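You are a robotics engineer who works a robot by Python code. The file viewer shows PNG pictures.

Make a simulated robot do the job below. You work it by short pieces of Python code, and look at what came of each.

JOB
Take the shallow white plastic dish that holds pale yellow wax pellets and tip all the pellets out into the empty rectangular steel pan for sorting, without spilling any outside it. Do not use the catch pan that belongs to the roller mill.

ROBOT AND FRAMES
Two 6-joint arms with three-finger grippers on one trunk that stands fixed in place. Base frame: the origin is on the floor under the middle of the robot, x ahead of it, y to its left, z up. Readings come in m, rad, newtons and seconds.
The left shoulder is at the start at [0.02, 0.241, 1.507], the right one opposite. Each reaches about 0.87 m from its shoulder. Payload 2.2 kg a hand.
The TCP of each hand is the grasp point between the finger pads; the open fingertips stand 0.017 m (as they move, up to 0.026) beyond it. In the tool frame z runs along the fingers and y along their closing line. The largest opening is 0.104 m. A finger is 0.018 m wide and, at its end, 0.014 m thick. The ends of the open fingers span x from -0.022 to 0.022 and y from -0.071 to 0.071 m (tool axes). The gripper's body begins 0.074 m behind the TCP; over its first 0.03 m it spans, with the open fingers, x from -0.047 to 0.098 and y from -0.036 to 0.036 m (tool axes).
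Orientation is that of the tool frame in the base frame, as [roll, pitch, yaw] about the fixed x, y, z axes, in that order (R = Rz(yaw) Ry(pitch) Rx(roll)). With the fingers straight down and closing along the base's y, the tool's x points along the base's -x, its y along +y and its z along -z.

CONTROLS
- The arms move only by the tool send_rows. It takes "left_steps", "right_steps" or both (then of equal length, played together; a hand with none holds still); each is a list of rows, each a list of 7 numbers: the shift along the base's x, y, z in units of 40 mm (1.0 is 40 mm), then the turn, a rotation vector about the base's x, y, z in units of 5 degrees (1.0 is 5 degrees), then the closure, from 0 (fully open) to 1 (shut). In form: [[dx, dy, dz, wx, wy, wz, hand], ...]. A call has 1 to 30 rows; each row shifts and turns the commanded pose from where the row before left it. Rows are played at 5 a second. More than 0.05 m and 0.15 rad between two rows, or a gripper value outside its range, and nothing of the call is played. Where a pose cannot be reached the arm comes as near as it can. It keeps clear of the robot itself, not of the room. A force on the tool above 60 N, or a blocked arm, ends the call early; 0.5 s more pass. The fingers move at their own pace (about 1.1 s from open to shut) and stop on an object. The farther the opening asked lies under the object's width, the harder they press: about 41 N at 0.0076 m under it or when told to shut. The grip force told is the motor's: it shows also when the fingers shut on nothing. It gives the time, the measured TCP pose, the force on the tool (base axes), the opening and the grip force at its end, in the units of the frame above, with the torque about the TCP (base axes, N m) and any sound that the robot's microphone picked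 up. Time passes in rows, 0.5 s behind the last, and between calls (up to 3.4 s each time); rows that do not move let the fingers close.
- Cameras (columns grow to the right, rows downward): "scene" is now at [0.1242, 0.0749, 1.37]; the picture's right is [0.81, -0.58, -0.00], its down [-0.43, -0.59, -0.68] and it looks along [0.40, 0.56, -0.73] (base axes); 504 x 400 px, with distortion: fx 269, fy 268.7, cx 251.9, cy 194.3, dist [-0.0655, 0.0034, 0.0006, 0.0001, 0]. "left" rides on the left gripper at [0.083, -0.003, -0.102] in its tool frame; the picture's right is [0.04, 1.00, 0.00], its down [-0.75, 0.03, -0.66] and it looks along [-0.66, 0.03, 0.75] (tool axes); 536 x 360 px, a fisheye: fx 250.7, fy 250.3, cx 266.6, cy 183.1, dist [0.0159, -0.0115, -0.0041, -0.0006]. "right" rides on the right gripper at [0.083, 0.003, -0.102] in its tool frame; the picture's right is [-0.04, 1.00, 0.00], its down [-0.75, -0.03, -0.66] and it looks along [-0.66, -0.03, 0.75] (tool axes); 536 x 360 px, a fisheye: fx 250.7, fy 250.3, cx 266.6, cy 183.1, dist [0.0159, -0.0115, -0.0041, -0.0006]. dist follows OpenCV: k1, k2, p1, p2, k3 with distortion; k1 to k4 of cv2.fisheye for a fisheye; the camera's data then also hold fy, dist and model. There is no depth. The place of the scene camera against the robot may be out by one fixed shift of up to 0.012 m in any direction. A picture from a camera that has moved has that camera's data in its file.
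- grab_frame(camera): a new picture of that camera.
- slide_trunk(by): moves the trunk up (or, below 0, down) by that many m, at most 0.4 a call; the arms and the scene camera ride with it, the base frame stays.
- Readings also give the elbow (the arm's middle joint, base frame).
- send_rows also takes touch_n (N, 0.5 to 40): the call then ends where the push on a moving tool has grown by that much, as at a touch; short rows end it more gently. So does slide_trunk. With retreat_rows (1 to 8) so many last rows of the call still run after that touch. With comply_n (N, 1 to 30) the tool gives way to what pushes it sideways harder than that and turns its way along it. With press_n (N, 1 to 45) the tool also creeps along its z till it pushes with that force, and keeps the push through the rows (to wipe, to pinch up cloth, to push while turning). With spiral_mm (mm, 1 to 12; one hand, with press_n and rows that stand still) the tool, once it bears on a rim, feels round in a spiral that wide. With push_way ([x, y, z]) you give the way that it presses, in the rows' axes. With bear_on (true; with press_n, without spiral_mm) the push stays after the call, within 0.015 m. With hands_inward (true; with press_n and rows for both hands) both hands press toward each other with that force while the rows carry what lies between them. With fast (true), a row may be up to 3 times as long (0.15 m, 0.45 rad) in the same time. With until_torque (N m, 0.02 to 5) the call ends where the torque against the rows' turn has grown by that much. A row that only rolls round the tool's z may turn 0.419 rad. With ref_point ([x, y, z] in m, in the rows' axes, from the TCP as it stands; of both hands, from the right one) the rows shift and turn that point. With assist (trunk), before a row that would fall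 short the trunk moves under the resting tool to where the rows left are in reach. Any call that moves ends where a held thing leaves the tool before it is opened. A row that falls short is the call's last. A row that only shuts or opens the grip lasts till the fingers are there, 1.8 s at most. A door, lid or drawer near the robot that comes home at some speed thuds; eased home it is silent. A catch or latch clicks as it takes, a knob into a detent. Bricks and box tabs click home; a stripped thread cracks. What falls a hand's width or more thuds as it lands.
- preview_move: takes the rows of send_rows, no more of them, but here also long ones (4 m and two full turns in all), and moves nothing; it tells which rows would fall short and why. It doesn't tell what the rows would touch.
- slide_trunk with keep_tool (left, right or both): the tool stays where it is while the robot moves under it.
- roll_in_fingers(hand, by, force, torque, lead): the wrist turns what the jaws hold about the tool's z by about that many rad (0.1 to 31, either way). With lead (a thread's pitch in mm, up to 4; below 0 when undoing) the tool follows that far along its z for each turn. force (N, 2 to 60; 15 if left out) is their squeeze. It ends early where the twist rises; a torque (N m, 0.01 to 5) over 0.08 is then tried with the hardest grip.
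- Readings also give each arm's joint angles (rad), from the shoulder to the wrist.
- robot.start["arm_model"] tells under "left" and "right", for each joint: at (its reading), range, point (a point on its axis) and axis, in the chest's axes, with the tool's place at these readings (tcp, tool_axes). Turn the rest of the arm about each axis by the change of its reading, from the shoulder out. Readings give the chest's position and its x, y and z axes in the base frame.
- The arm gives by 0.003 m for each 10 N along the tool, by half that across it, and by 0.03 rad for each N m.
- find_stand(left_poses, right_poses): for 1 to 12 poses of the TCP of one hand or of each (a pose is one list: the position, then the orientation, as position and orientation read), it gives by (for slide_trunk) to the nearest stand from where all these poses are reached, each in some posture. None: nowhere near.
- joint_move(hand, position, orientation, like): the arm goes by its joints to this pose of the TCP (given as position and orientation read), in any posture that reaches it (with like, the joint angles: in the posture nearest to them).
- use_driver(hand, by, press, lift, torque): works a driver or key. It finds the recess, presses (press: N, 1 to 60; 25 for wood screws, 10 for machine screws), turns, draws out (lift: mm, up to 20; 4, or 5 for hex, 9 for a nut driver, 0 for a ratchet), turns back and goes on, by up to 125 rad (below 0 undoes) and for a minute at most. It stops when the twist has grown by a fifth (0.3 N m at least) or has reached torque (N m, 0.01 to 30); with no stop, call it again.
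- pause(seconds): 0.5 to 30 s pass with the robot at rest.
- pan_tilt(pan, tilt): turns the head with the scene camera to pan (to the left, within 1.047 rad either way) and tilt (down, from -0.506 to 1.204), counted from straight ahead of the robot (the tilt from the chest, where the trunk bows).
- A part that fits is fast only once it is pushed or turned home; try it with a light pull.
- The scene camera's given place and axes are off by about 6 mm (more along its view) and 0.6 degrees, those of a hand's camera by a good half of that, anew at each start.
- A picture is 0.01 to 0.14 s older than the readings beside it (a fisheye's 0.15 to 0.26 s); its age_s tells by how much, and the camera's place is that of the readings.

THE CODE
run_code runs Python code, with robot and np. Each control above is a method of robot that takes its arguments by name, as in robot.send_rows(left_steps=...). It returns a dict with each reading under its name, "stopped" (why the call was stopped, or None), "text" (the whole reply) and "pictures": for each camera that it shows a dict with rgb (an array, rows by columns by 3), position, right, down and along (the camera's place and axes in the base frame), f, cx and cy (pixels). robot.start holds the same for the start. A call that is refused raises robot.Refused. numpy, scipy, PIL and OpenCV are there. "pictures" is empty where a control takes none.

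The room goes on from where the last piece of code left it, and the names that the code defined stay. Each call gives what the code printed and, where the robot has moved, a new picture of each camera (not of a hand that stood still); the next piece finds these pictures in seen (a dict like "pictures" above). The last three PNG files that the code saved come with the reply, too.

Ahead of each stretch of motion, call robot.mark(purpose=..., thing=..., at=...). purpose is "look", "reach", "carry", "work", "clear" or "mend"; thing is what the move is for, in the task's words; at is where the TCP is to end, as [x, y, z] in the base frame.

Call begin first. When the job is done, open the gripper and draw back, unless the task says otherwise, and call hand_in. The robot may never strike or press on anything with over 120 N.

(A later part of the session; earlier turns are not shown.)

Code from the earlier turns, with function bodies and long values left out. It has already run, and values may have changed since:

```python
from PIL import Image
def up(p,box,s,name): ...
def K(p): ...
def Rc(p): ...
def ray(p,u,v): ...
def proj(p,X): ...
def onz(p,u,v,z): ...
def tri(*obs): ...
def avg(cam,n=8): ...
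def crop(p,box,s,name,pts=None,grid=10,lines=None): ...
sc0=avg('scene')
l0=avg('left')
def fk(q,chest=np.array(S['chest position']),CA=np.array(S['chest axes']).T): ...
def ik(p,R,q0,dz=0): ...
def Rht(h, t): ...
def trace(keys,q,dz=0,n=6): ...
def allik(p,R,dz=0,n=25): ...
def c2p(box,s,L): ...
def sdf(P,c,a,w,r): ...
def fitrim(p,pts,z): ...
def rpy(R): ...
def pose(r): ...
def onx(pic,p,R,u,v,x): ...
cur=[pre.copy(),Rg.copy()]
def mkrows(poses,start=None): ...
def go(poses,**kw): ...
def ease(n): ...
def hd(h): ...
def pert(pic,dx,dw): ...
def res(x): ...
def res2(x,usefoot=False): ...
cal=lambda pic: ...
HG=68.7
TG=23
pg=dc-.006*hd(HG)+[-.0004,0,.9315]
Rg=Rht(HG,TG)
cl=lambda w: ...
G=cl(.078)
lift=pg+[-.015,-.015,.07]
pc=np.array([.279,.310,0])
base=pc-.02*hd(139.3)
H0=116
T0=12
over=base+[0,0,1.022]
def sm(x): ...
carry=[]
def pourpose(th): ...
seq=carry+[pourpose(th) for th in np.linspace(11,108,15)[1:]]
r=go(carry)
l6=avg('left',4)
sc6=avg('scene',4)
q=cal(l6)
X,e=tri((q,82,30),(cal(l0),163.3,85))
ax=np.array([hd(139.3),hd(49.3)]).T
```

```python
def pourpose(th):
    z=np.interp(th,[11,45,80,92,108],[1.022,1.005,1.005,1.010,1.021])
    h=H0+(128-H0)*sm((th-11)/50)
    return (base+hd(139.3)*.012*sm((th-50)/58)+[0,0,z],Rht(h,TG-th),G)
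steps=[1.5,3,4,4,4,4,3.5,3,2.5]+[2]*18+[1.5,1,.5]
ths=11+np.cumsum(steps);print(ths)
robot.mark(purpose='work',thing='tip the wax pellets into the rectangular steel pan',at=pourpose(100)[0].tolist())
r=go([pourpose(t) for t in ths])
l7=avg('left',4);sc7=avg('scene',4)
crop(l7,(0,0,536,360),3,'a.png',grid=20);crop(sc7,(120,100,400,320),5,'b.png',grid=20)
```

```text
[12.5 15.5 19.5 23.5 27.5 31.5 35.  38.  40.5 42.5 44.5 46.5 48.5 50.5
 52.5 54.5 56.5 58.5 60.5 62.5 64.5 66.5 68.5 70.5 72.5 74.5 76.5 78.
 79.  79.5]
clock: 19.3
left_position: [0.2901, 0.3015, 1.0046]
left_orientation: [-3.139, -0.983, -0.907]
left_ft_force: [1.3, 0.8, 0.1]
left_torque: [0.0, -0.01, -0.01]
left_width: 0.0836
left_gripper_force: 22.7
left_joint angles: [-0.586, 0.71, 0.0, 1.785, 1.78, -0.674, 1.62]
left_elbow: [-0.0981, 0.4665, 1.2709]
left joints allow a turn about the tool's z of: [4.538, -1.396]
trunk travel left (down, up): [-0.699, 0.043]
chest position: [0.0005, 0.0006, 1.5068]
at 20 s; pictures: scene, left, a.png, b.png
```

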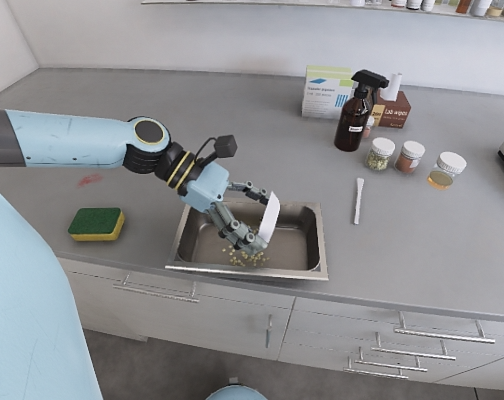

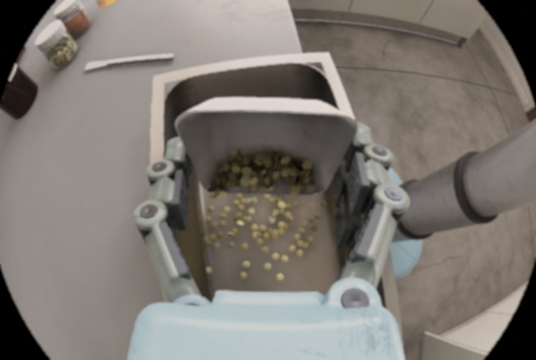

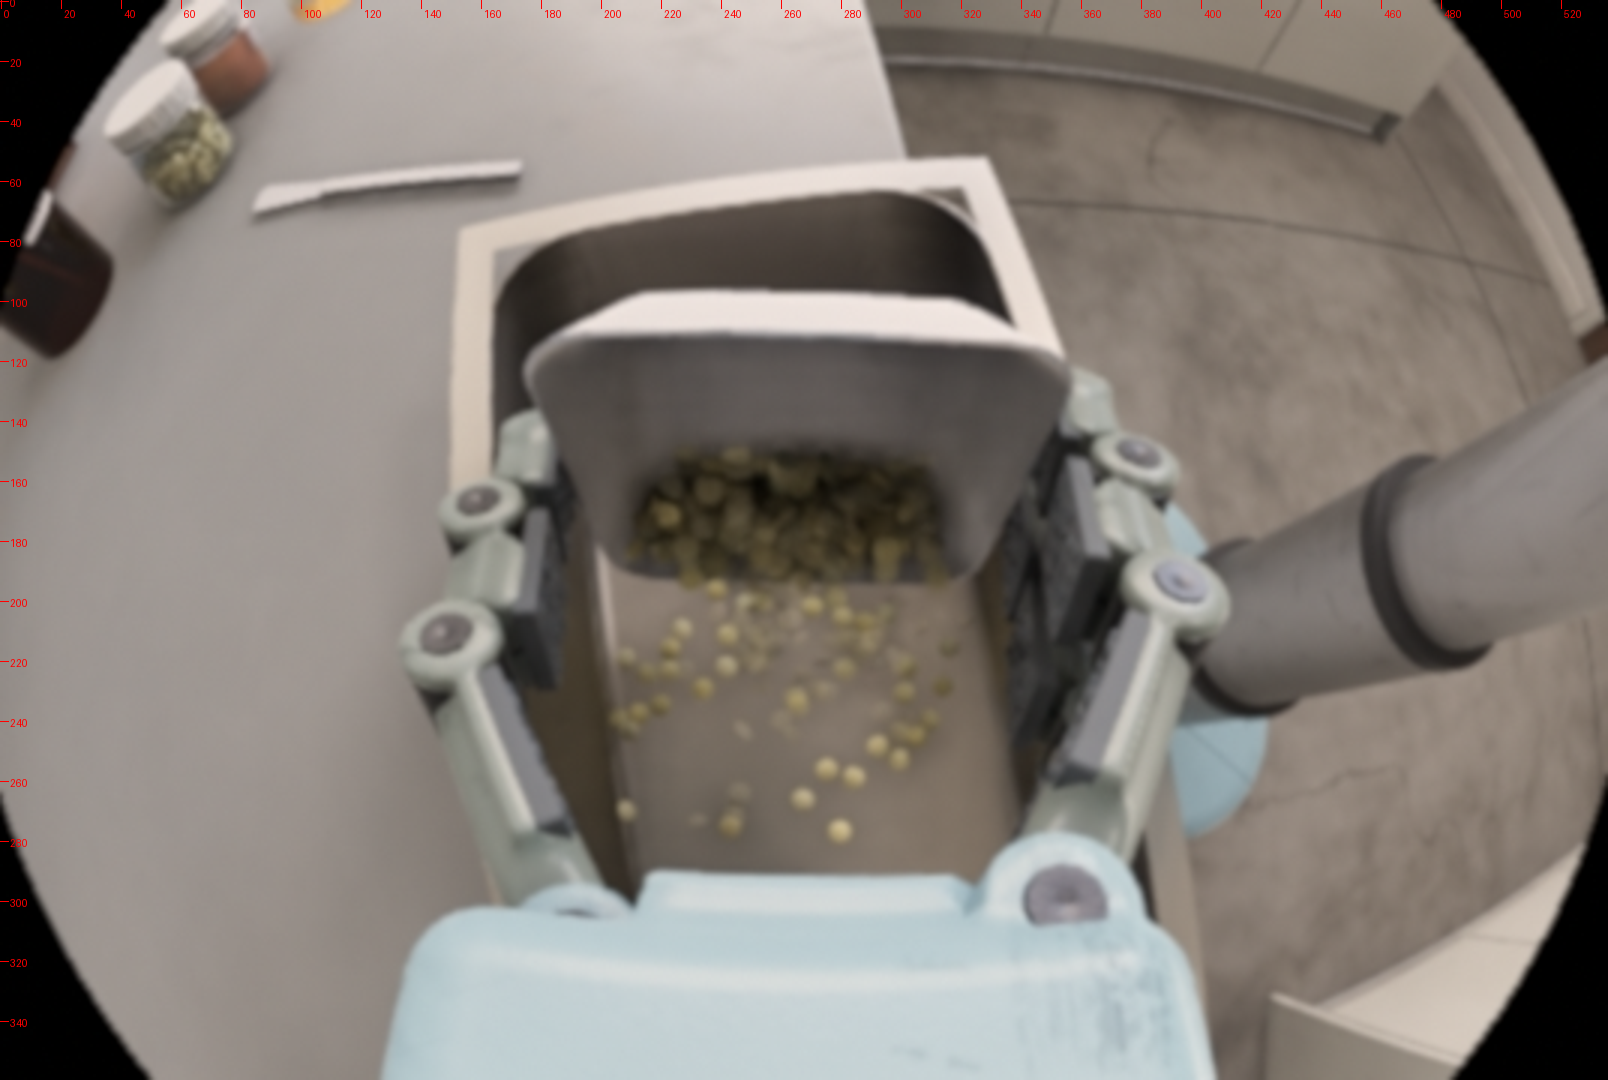

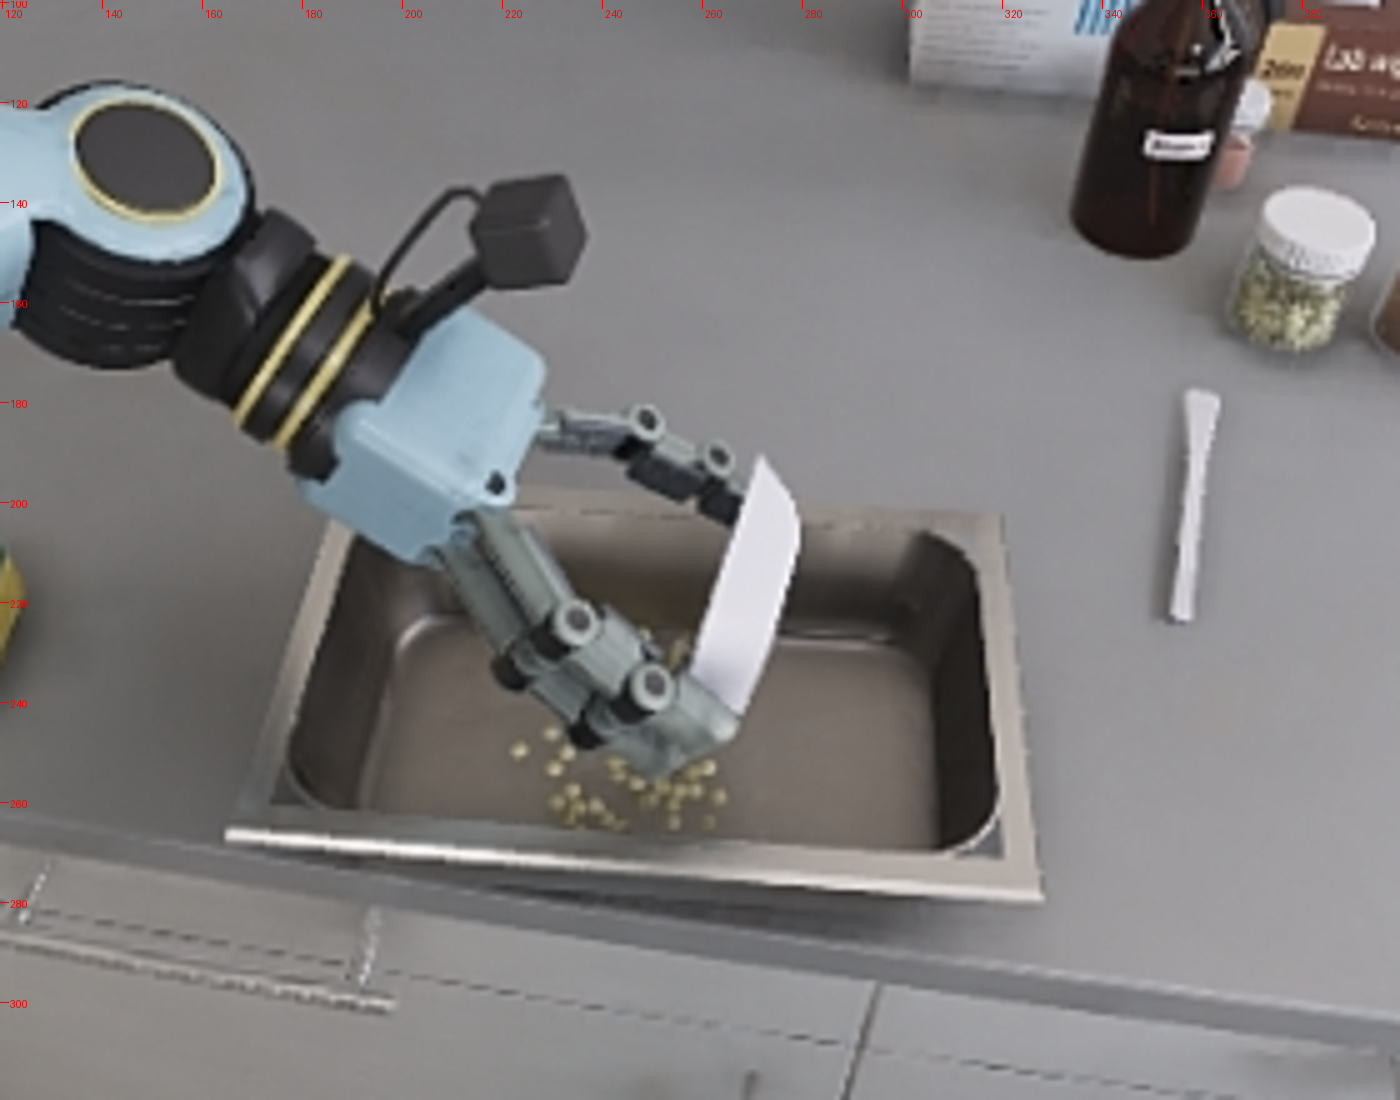

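```python
ths=79.5+np.cumsum([1,1.5,1.5,1.5,1.5,1.5,2,2,2,2,2,2,2,1.5,1,.5,0,0]);print(ths)
r=go([pourpose(t) for t in ths])
l8=avg('left',4);sc8=avg('scene',4)
crop(l8,(0,0,536,360),3,'a.png',grid=20);crop(sc8,(60,100,400,320),4,'b.png',grid=20)
```

```text
[ 80.5  82.   83.5  85.   86.5  88.   90.   92.   94.   96.   98.  100.
 102.  103.5 104.5 105.  105.  105. ]
clock: 24.4
left_position: [0.2846, 0.305, 1.0188]
left_orientation: [-3.134, -1.43, -0.911]
left_ft_force: [-0.3, 0.0, 0.0]
left_mean force: [-0.17, -0.11, -0.56]
left_torque: [0.0, 0.02, -0.02]
left_width: 0.0836
left_gripper_force: 22.0
left_joint angles: [-0.517, 0.606, 0.0, 1.48, 2.445, -0.993, 0.953]
left_elbow: [-0.0916, 0.434, 1.2453]
left joints allow a turn about the tool's z of: [3.84, -1.92]
trunk travel left (down, up): [-0.699, 0.043]
chest position: [0.0005, 0.0005, 1.5068]
at 24 s; pictures: scene, left, a.png, b.png
```

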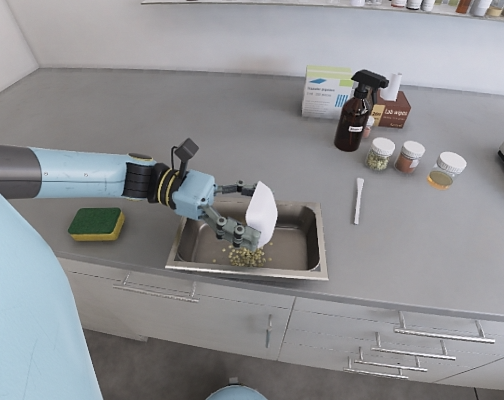

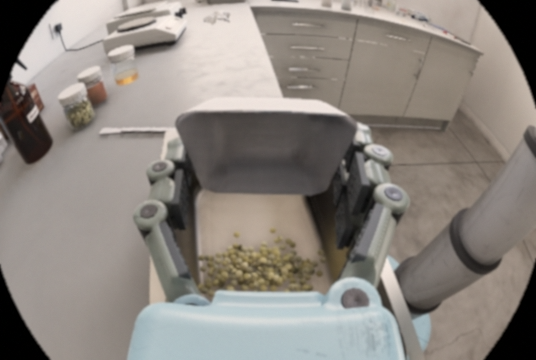

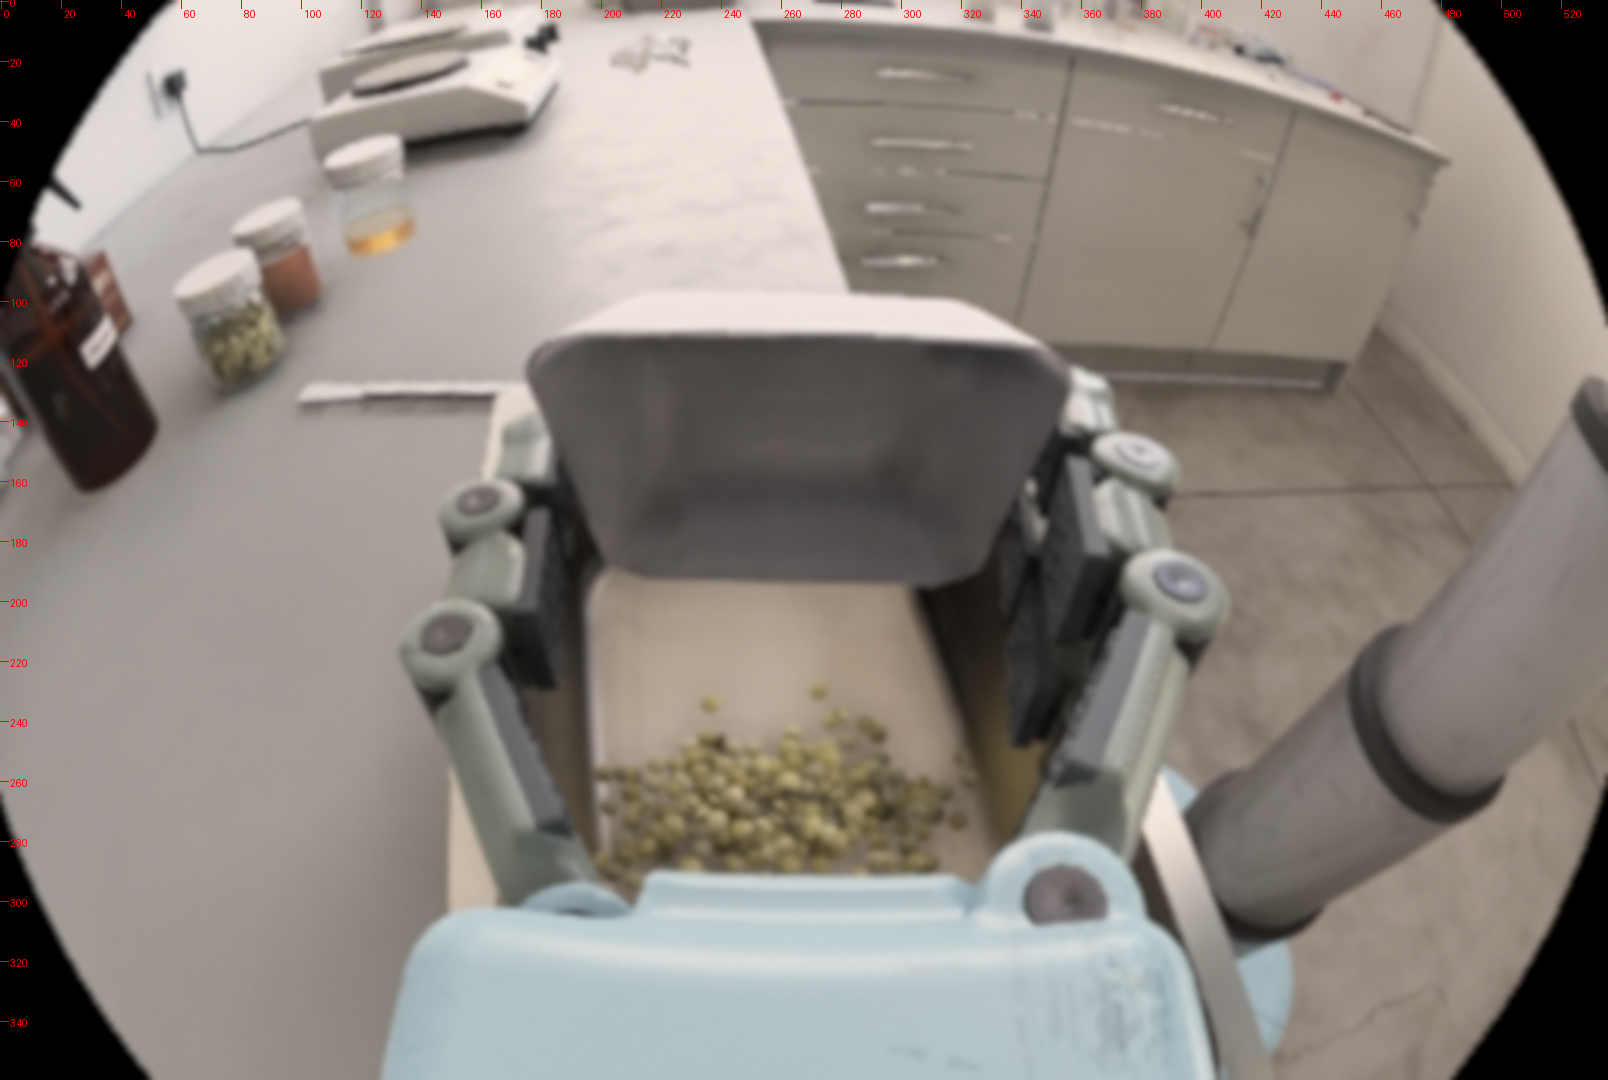

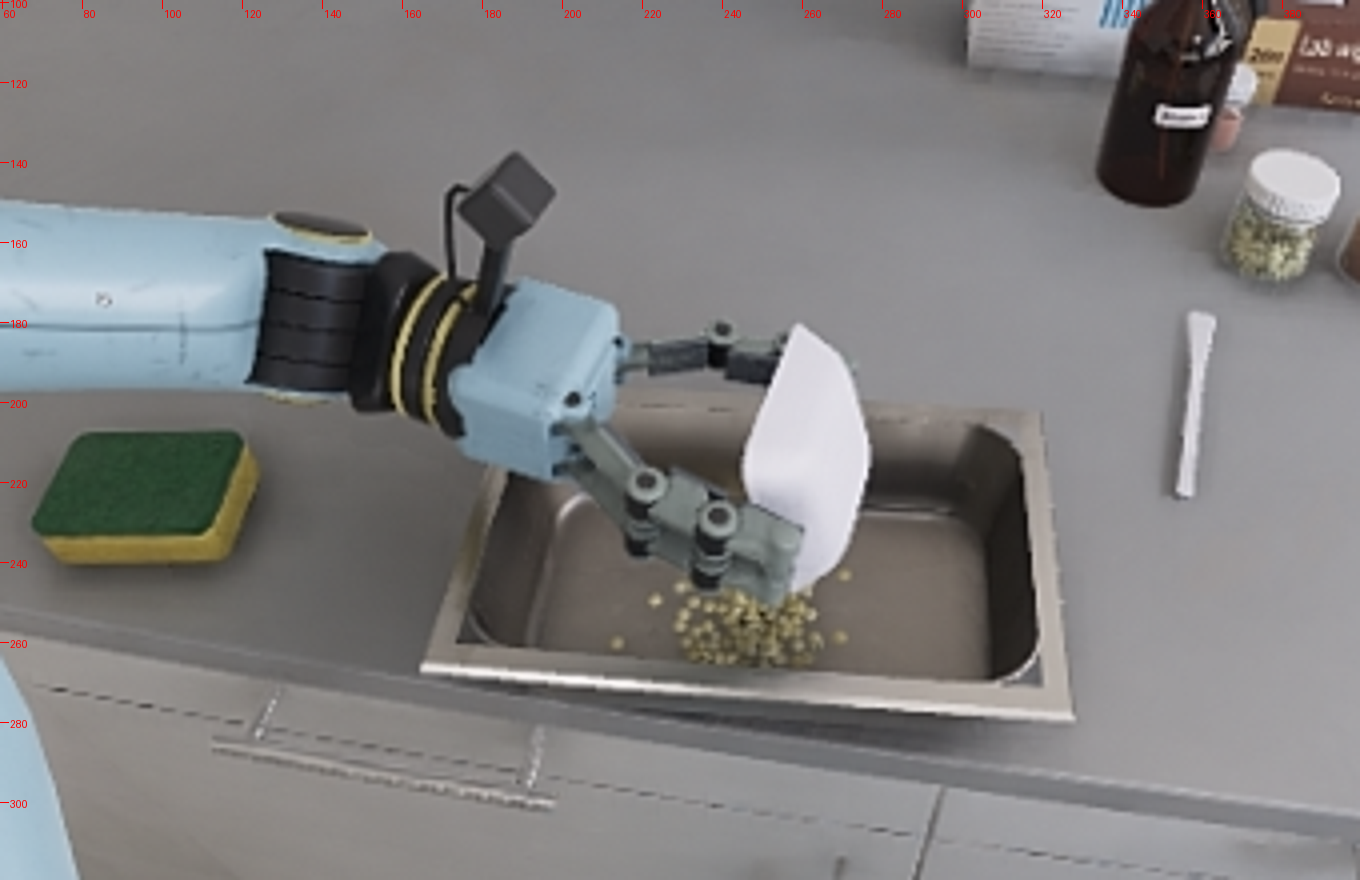

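```python
pS=cur[0].copy(); pE=pg+[0,0,.008]
N=28;back=[]
for i in range(1,N+1):
    u=i/N
    t=-82+(TG+82)*sm(u/.72); s=sm((u-.12)/.76); h=128+(HG-128)*sm((u-.05)/.8)
    p_=pS+(pE-pS)*s; p_[2]=pS[2]+.035*sm(u/.35)+(pE[2]-pS[2]-.035)*sm((u-.58)/.42)
    back.append((p_,Rht(h,t),G))
rows=np.array(mkrows(back));print(np.linalg.norm(rows[:,:3],axis=1).max()*.04,np.linalg.norm(rows[:,3:6],axis=1).max()*np.radians(5))
print(robot.preview_move(left_steps=rows.tolist())['text'])
q=np.array(r['left_joint angles'])
for p_,R_,g in back:
    q,e,pts=ik(p_,R_,q);lip=p_+R_@[-.043,0,.03];cam=p_+R_@[.098,0,-.074];print(p_.round(3),q.round(2),round(e,4),((p_-pc)@ax).round(2),'lip z',lip[2].round(3),'cam',cam[2].round(3))
```

```text
0.02366217278217523 0.1515124230666462
every row is in reach
[0.285 0.305 1.02 ] [-0.52  0.61  0.    1.49  2.43 -0.98  0.97] 0.0 [-0.01  0.  ] lip z 0.973 cam 1.128
[0.285 0.305 1.023] [-0.54  0.63  0.    1.53  2.41 -0.94  1.  ] 0.0 [-0.01  0.  ] lip z 0.975 cam 1.133
[0.285 0.305 1.027] [-0.56  0.67  0.    1.6   2.36 -0.88  1.07] 0.0 [-0.01  0.  ] lip z 0.978 cam 1.14
[0.286 0.305 1.032] [-0.59  0.72  0.    1.67  2.28 -0.81  1.17] 0.0 [-0.01  0.  ] lip z 0.981 cam 1.148
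[0.289 0.309 1.037] [-0.59  0.79  0.    1.73  2.16 -0.76  1.31] 0.0 [-0.01  0.01] lip z 0.985 cam 1.157
[0.296 0.314 1.042] [-0.58  0.85  0.    1.79  2.   -0.75  1.49] 0.0 [-0.01  0.01] lip z 0.99 cam 1.164
[0.304 0.322 1.047] [-0.54  0.9   0.    1.83  1.82 -0.79  1.69] 0.0 [-0.01  0.03] lip z 0.995 cam 1.17
[0.315 0.333 1.051] [-0.46  0.92  0.    1.85  1.63 -0.89  1.86] 0.0 [-0.01  0.04] lip z 0.999 cam 1.173
[0.328 0.344 1.053] [-0.36  0.9   0.    1.85  1.46 -1.06  1.96] 0.0 [-0.01  0.06] lip z 1.003 cam 1.172
[0.342 0.358 1.054] [-0.24  0.84  0.    1.83  1.29 -1.26  2.  ] 0.0 [-0.02  0.08] lip z 1.006 cam 1.167
[0.358 0.372 1.054] [-0.12  0.76  0.    1.8   1.12 -1.46  1.97] 0.0 [-0.02  0.1 ] lip z 1.01 cam 1.16
[0.374 0.387 1.054] [-0.01  0.68  0.    1.76  0.93 -1.62  1.9 ] 0.0 [-0.02  0.12] lip z 1.014 cam 1.15
[0.391 0.403 1.054] [ 0.08  0.61  0.    1.71  0.75 -1.73  1.79] 0.0 [-0.02  0.14] lip z 1.019 cam 1.14
[0.409 0.419 1.054] [ 0.15  0.54  0.    1.66  0.56 -1.79  1.67] 0.0 [-0.03  0.17] lip z 1.024 cam 1.129
[0.426 0.435 1.054] [ 0.2   0.49  0.    1.61  0.39 -1.8   1.55] 0.0 [-0.03  0.19] lip z 1.029 cam 1.117
[0.443 0.451 1.054] [ 0.25  0.46  0.    1.55  0.25 -1.78  1.44] 0.0 [-0.03  0.21] lip z 1.033 cam 1.107
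[0.46  0.466 1.053] [ 0.28  0.43  0.    1.49  0.14 -1.73  1.34] 0.0 [-0.04  0.24] lip z 1.036 cam 1.097
[0.475 0.48  1.047] [ 0.31  0.42  0.    1.43  0.07 -1.66  1.27] 0.0 [-0.04  0.26] lip z 1.033 cam 1.084
[0.489 0.494 1.038] [ 0.34  0.41  0.    1.35  0.02 -1.57  1.21] 0.0 [-0.04  0.28] lip z 1.026 cam 1.07
[0.502 0.505 1.026] [ 0.38  0.4   0.    1.25  0.01 -1.49  1.16] 0.0 [-0.04  0.29] lip z 1.015 cam 1.056
[0.513 0.516 1.013] [ 0.41  0.4   0.    1.15  0.01 -1.41  1.11] 0.0 [-0.04  0.31] lip z 1.002 cam 1.043
[0.522 0.524 0.998] [ 0.45  0.4   0.    1.04  0.   -1.33  1.07] 0.0 [-0.04  0.32] lip z 0.988 cam 1.028
[0.528 0.529 0.984] [ 0.49  0.39  0.    0.93 -0.01 -1.25  1.05] 0.0 [-0.05  0.33] lip z 0.973 cam 1.014
[0.532 0.533 0.97 ] [ 0.53  0.38  0.    0.84 -0.02 -1.18  1.04] 0.0 [-0.05  0.33] lip z 0.959 cam 1.0
[0.532 0.533 0.958] [ 0.55  0.37  0.    0.76 -0.03 -1.13  1.04] 0.0 [-0.05  0.33] lip z 0.947 cam 0.988
[0.532 0.533 0.948] [ 0.57  0.36  0.    0.7  -0.04 -1.09  1.05] 0.0 [-0.05  0.33] lip z 0.937 cam 0.978
[0.532 0.533 0.942] [ 0.58  0.36  0.    0.66 -0.05 -1.05  1.05] 0.0 [-0.05  0.33] lip z 0.931 cam 0.972
[0.532 0.533 0.939] [ 0.59  0.36  0.    0.64 -0.05 -1.04  1.05] 0.0 [-0.05  0.33] lip z 0.929 cam 0.969
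at 24 s; pictures: scene
```

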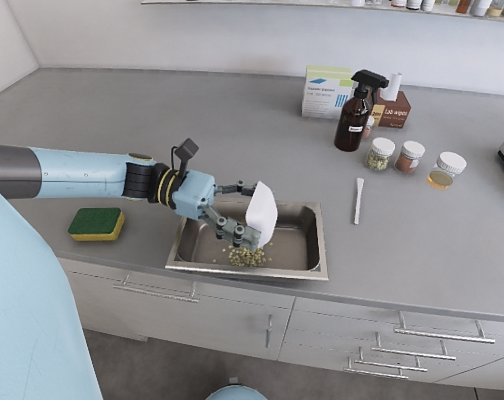

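```python
N=30;back=[];pE=pg+[0,0,.005]
for i in range(1,N+1):
    u=i/N
    t=-82+(TG+82)*sm(u/.72); s=sm((u-.12)/.76); h=128+(HG-128)*sm((u-.05)/.8)
    p_=pS+(pE-pS)*s; p_[2]=pS[2]+.035*sm(u/.35)+(pE[2]-pS[2]-.035)*sm((u-.58)/.42)
    back.append((p_,Rht(h,t),G))
robot.mark(purpose='carry',thing='emptied white plastic dish',at=pg.tolist())
r=go(back)
if not r['stopped']:
    r=go([(pg+[0,0,z],Rg,G) for z in (.003,.001,-.0005)],touch_n=3)
l9=avg('left',4);sc9=avg('scene',4)
crop(l9,(110,70,440,260),4,'a.png',grid=20);crop(sc9,(120,100,400,320),5,'b.png',grid=20)
```

```text
clock: 30.7
left_position: [0.532, 0.5334, 0.9371]
left_orientation: [3.137, 0.406, -1.946]
left_ft_force: [0.0, 0.1, -0.4]
left_torque: [-0.03, -0.01, 0.0]
left_width: 0.0836
left_gripper_force: 21.9
left_joint angles: [0.59, 0.354, 0.0, 0.628, -0.061, -1.033, 1.051]
left_elbow: [0.2232, 0.3594, 1.2556]
left joints allow a turn about the tool's z of: [4.014, -1.92]
trunk travel left (down, up): [-0.699, 0.043]
chest position: [0.0007, 0.0006, 1.5068]
clock: 31.9
left_position: [0.5323, 0.5323, 0.9314]
left_orientation: [3.137, 0.406, -1.946]
left_ft_force: [-0.6, 0.5, -0.4]
left_torque: [-0.03, -0.03, -0.02]
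left_width: 0.0836
left_gripper_force: 21.7
left_joint angles: [0.614, 0.349, 0.0, 0.569, -0.072, -0.997, 1.054]
left_elbow: [0.2276, 0.3569, 1.2621]
left joints allow a turn about the tool's z of: [4.014, -1.92]
trunk travel left (down, up): [-0.699, 0.043]
chest position: [0.0008, 0.0005, 1.5068]
at 32 s; pictures: scene, left, a.png, b.png
```

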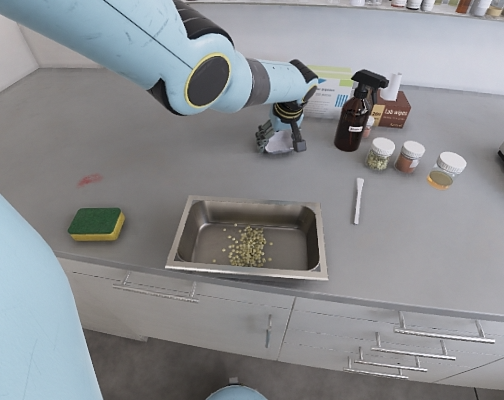

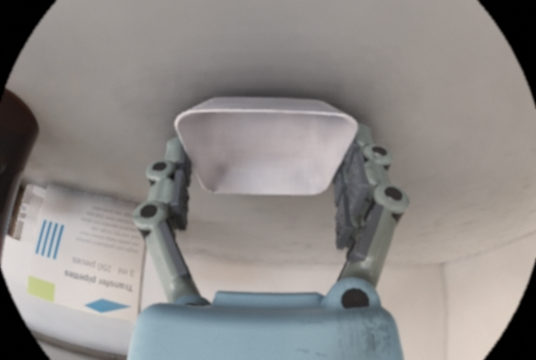

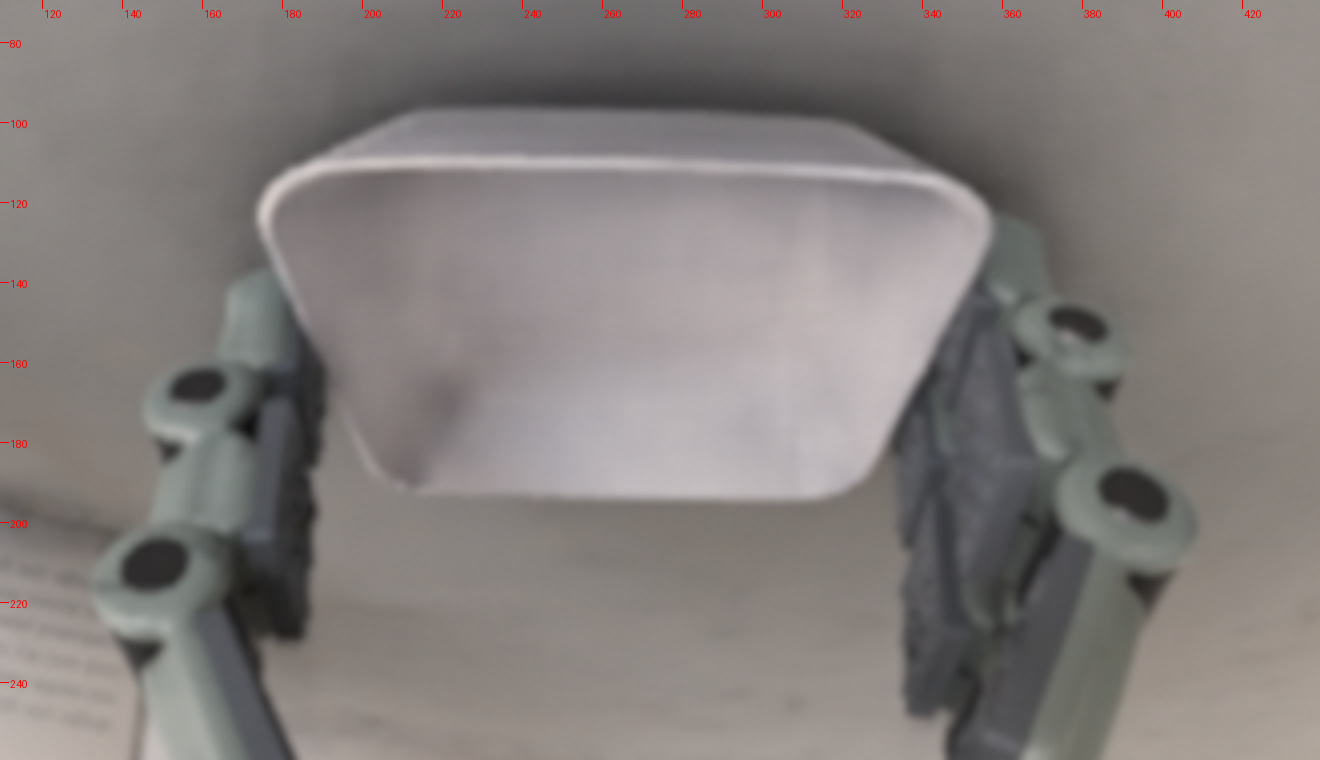

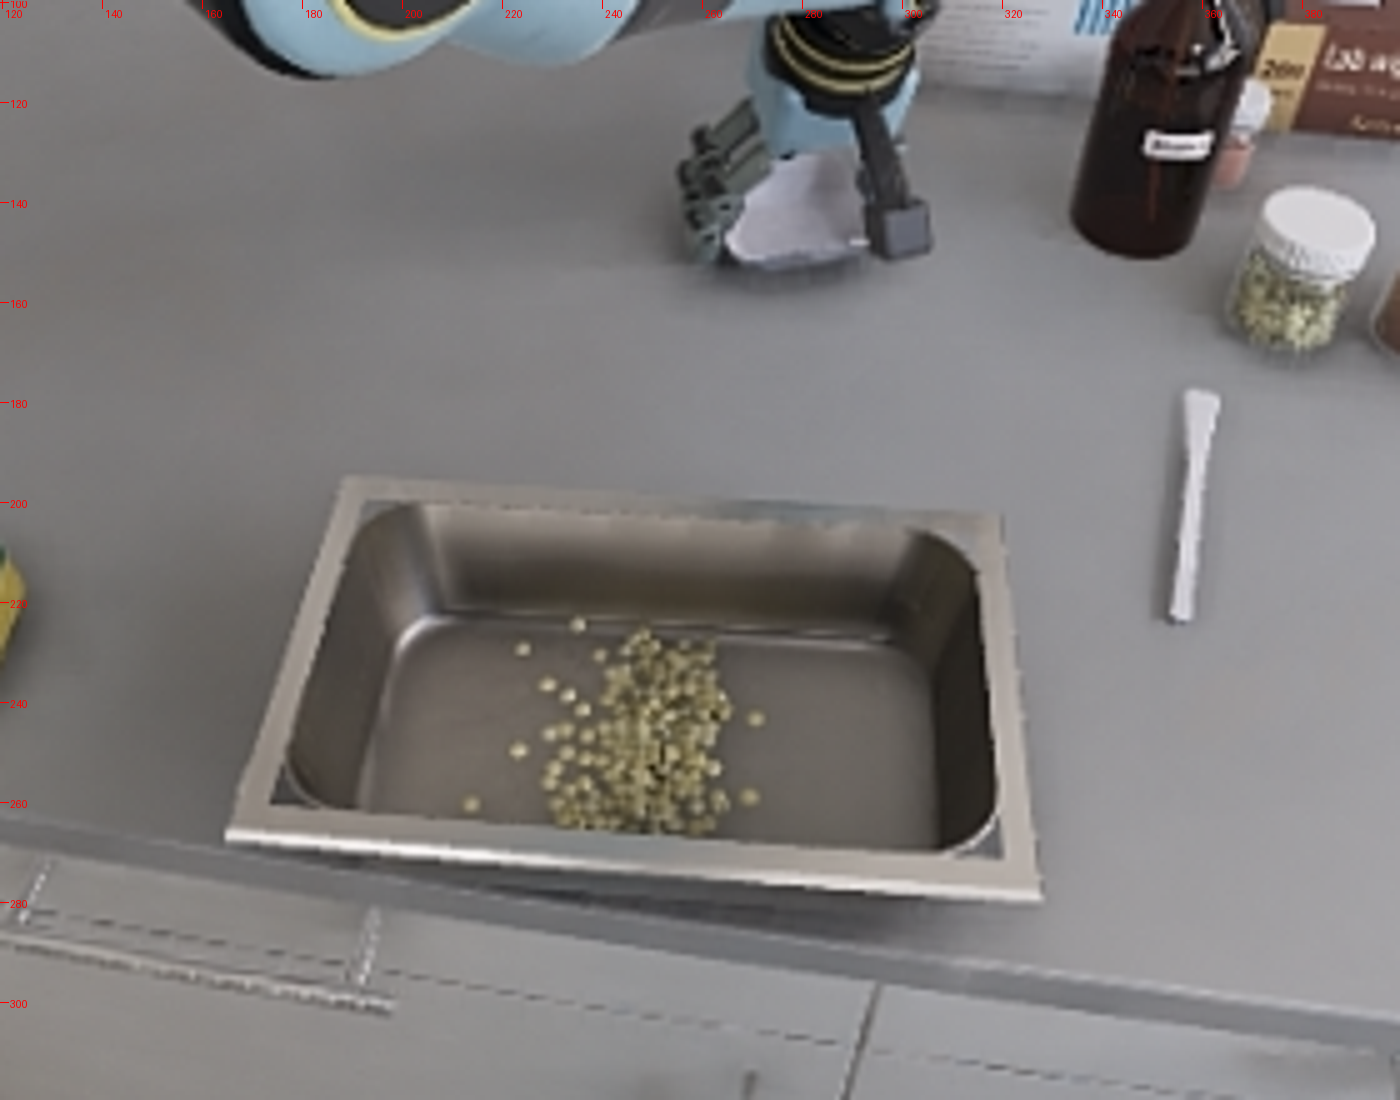

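```python
p0=cur[0].copy(); away=pg+[-.04,-.045,.17]
robot.mark(purpose='clear',thing='emptied white plastic dish',at=away.tolist())
r=go([(p0,Rg,cl(.092)),(p0,Rg,0),(p0,Rg,0)]+[(p0+(away-p0)*s,Rht(HG,TG-13*s),0) for s in ease(10)])
l10=avg('left',6);sc10=avg('scene',8)
crop(l10,(0,0,536,360),3,'a.png',grid=0);crop(sc10,(0,0,504,400),3,'b.png',grid=0)
D=np.abs(sc10['rgb'].astype(float)-sc0['rgb'].astype(float))
Image.fromarray(np.clip(D*4,0,255).astype(np.uint8)).resize((1260,1000)).save('c.png')
```

```text
clock: 35.2
left_position: [0.4928, 0.4876, 1.1011]
left_orientation: [-3.139, 0.176, -1.937]
left_ft_force: [-0.8, 0.2, 0.7]
left_torque: [-0.01, 0.01, -0.01]
left_width: 0.1041
left_gripper_force: 0.1
left_joint angles: [0.424, 0.524, 0.0, 1.41, 0.335, -1.773, 1.082]
left_elbow: [0.1713, 0.4136, 1.2485]
left joints allow a turn about the tool's z of: [4.014, -1.92]
trunk travel left (down, up): [-0.699, 0.043]
chest position: [0.0008, 0.0004, 1.5068]
at 35 s; pictures: scene, left, a.png, b.png, c.png
```

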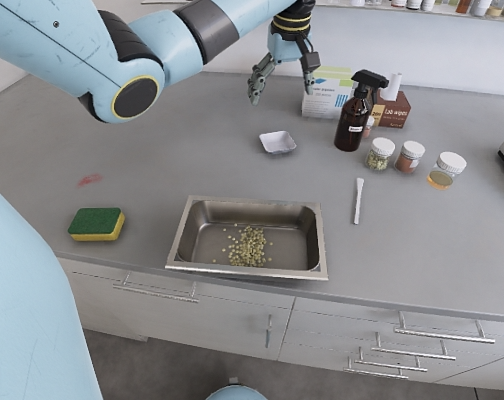

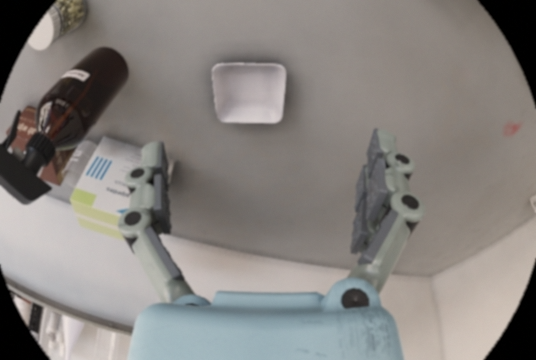

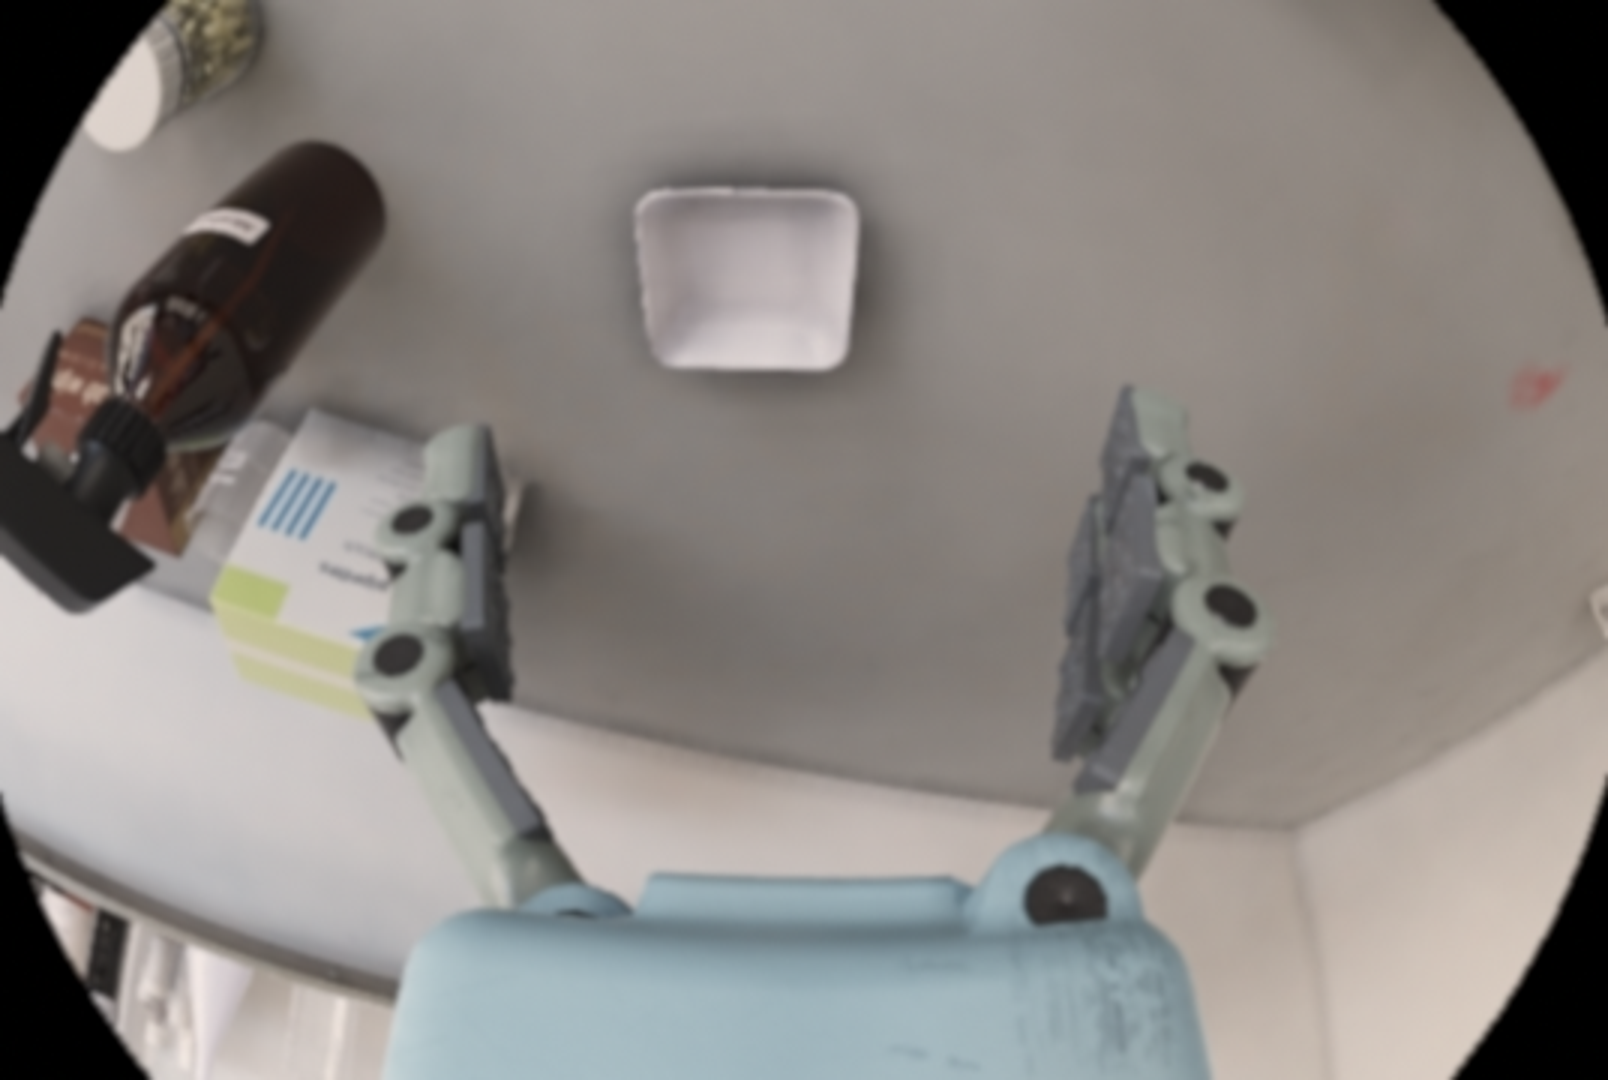

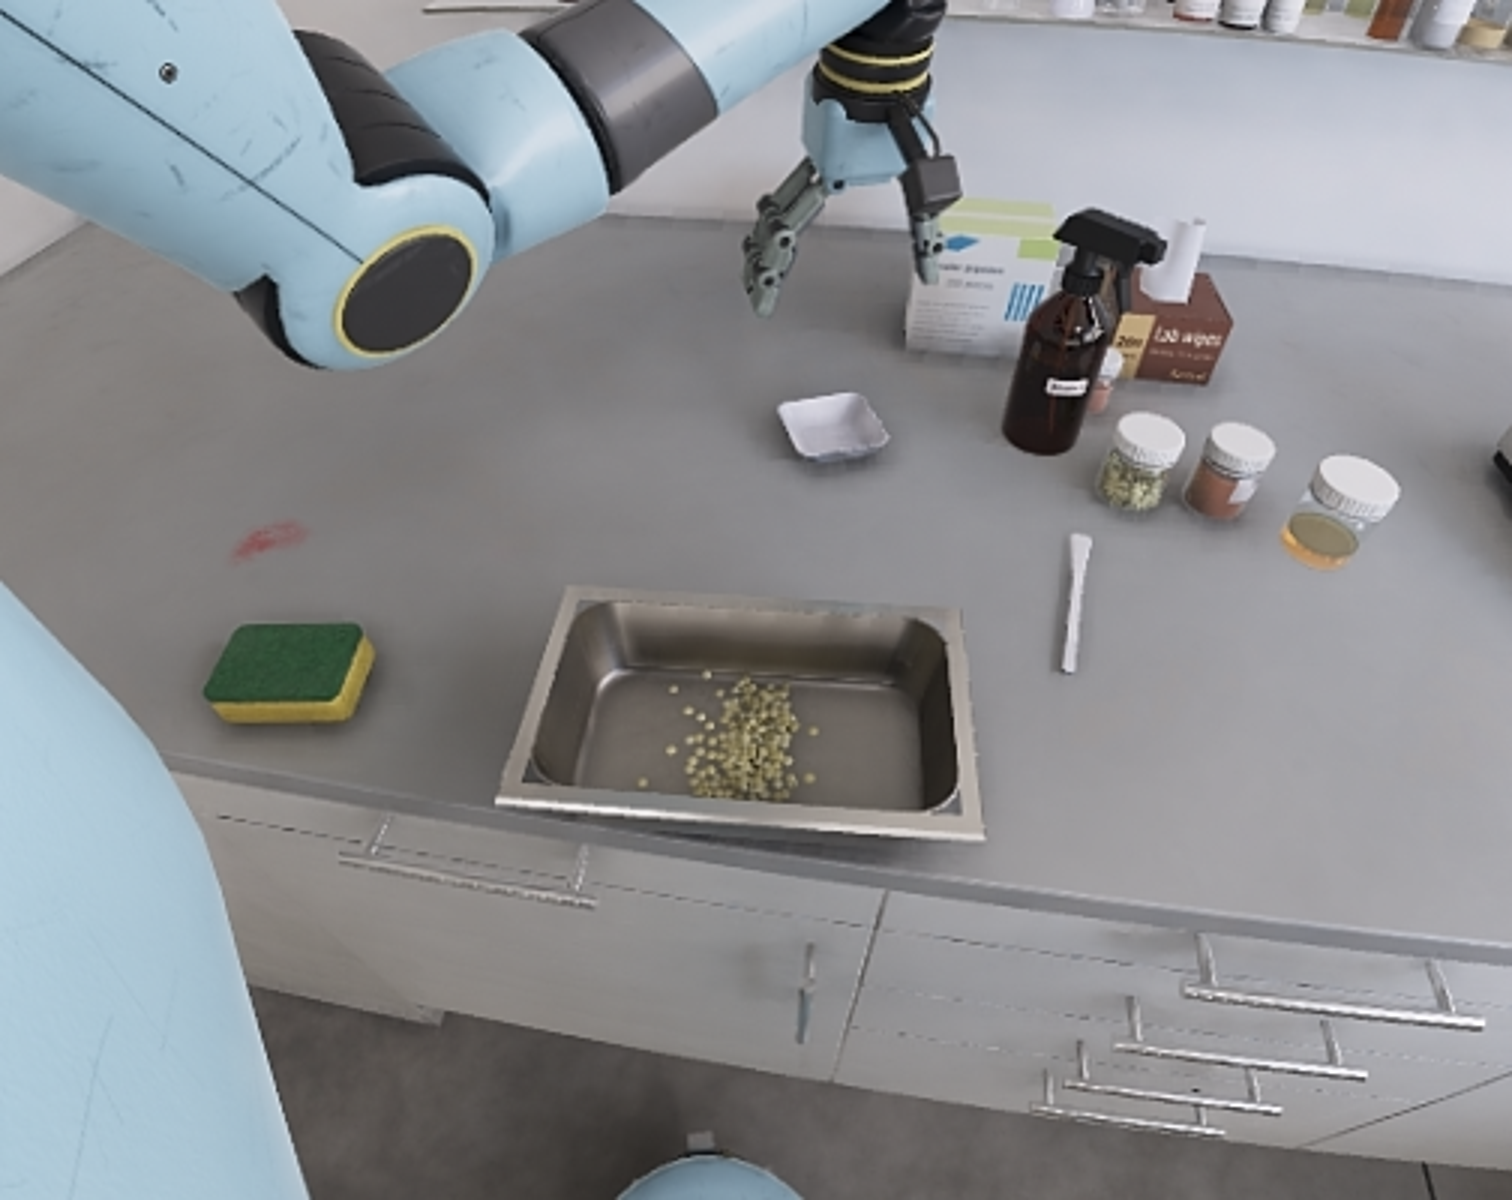

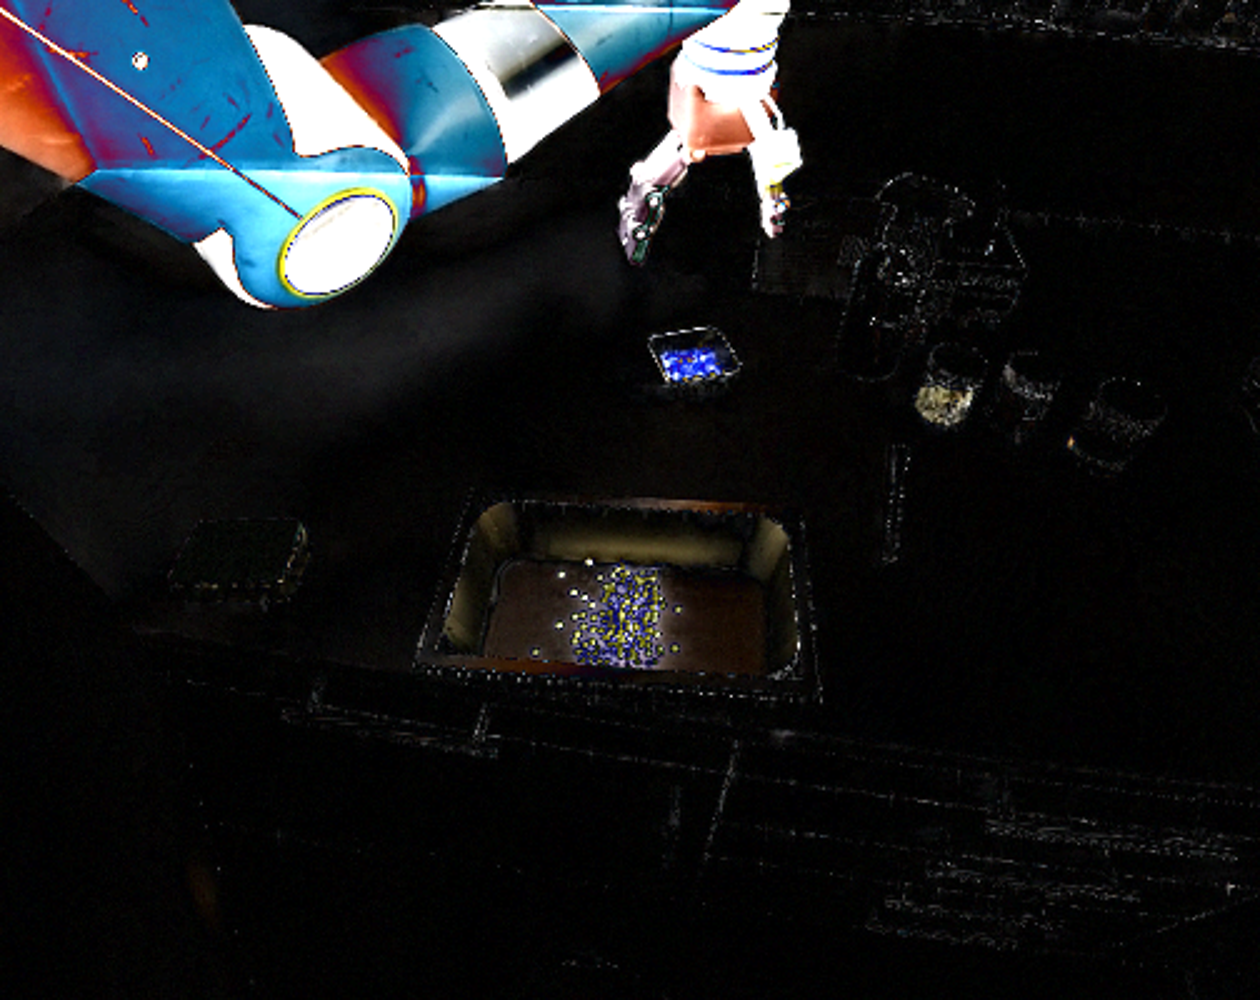

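Request:
hand_in()

```text
Handed in.
```

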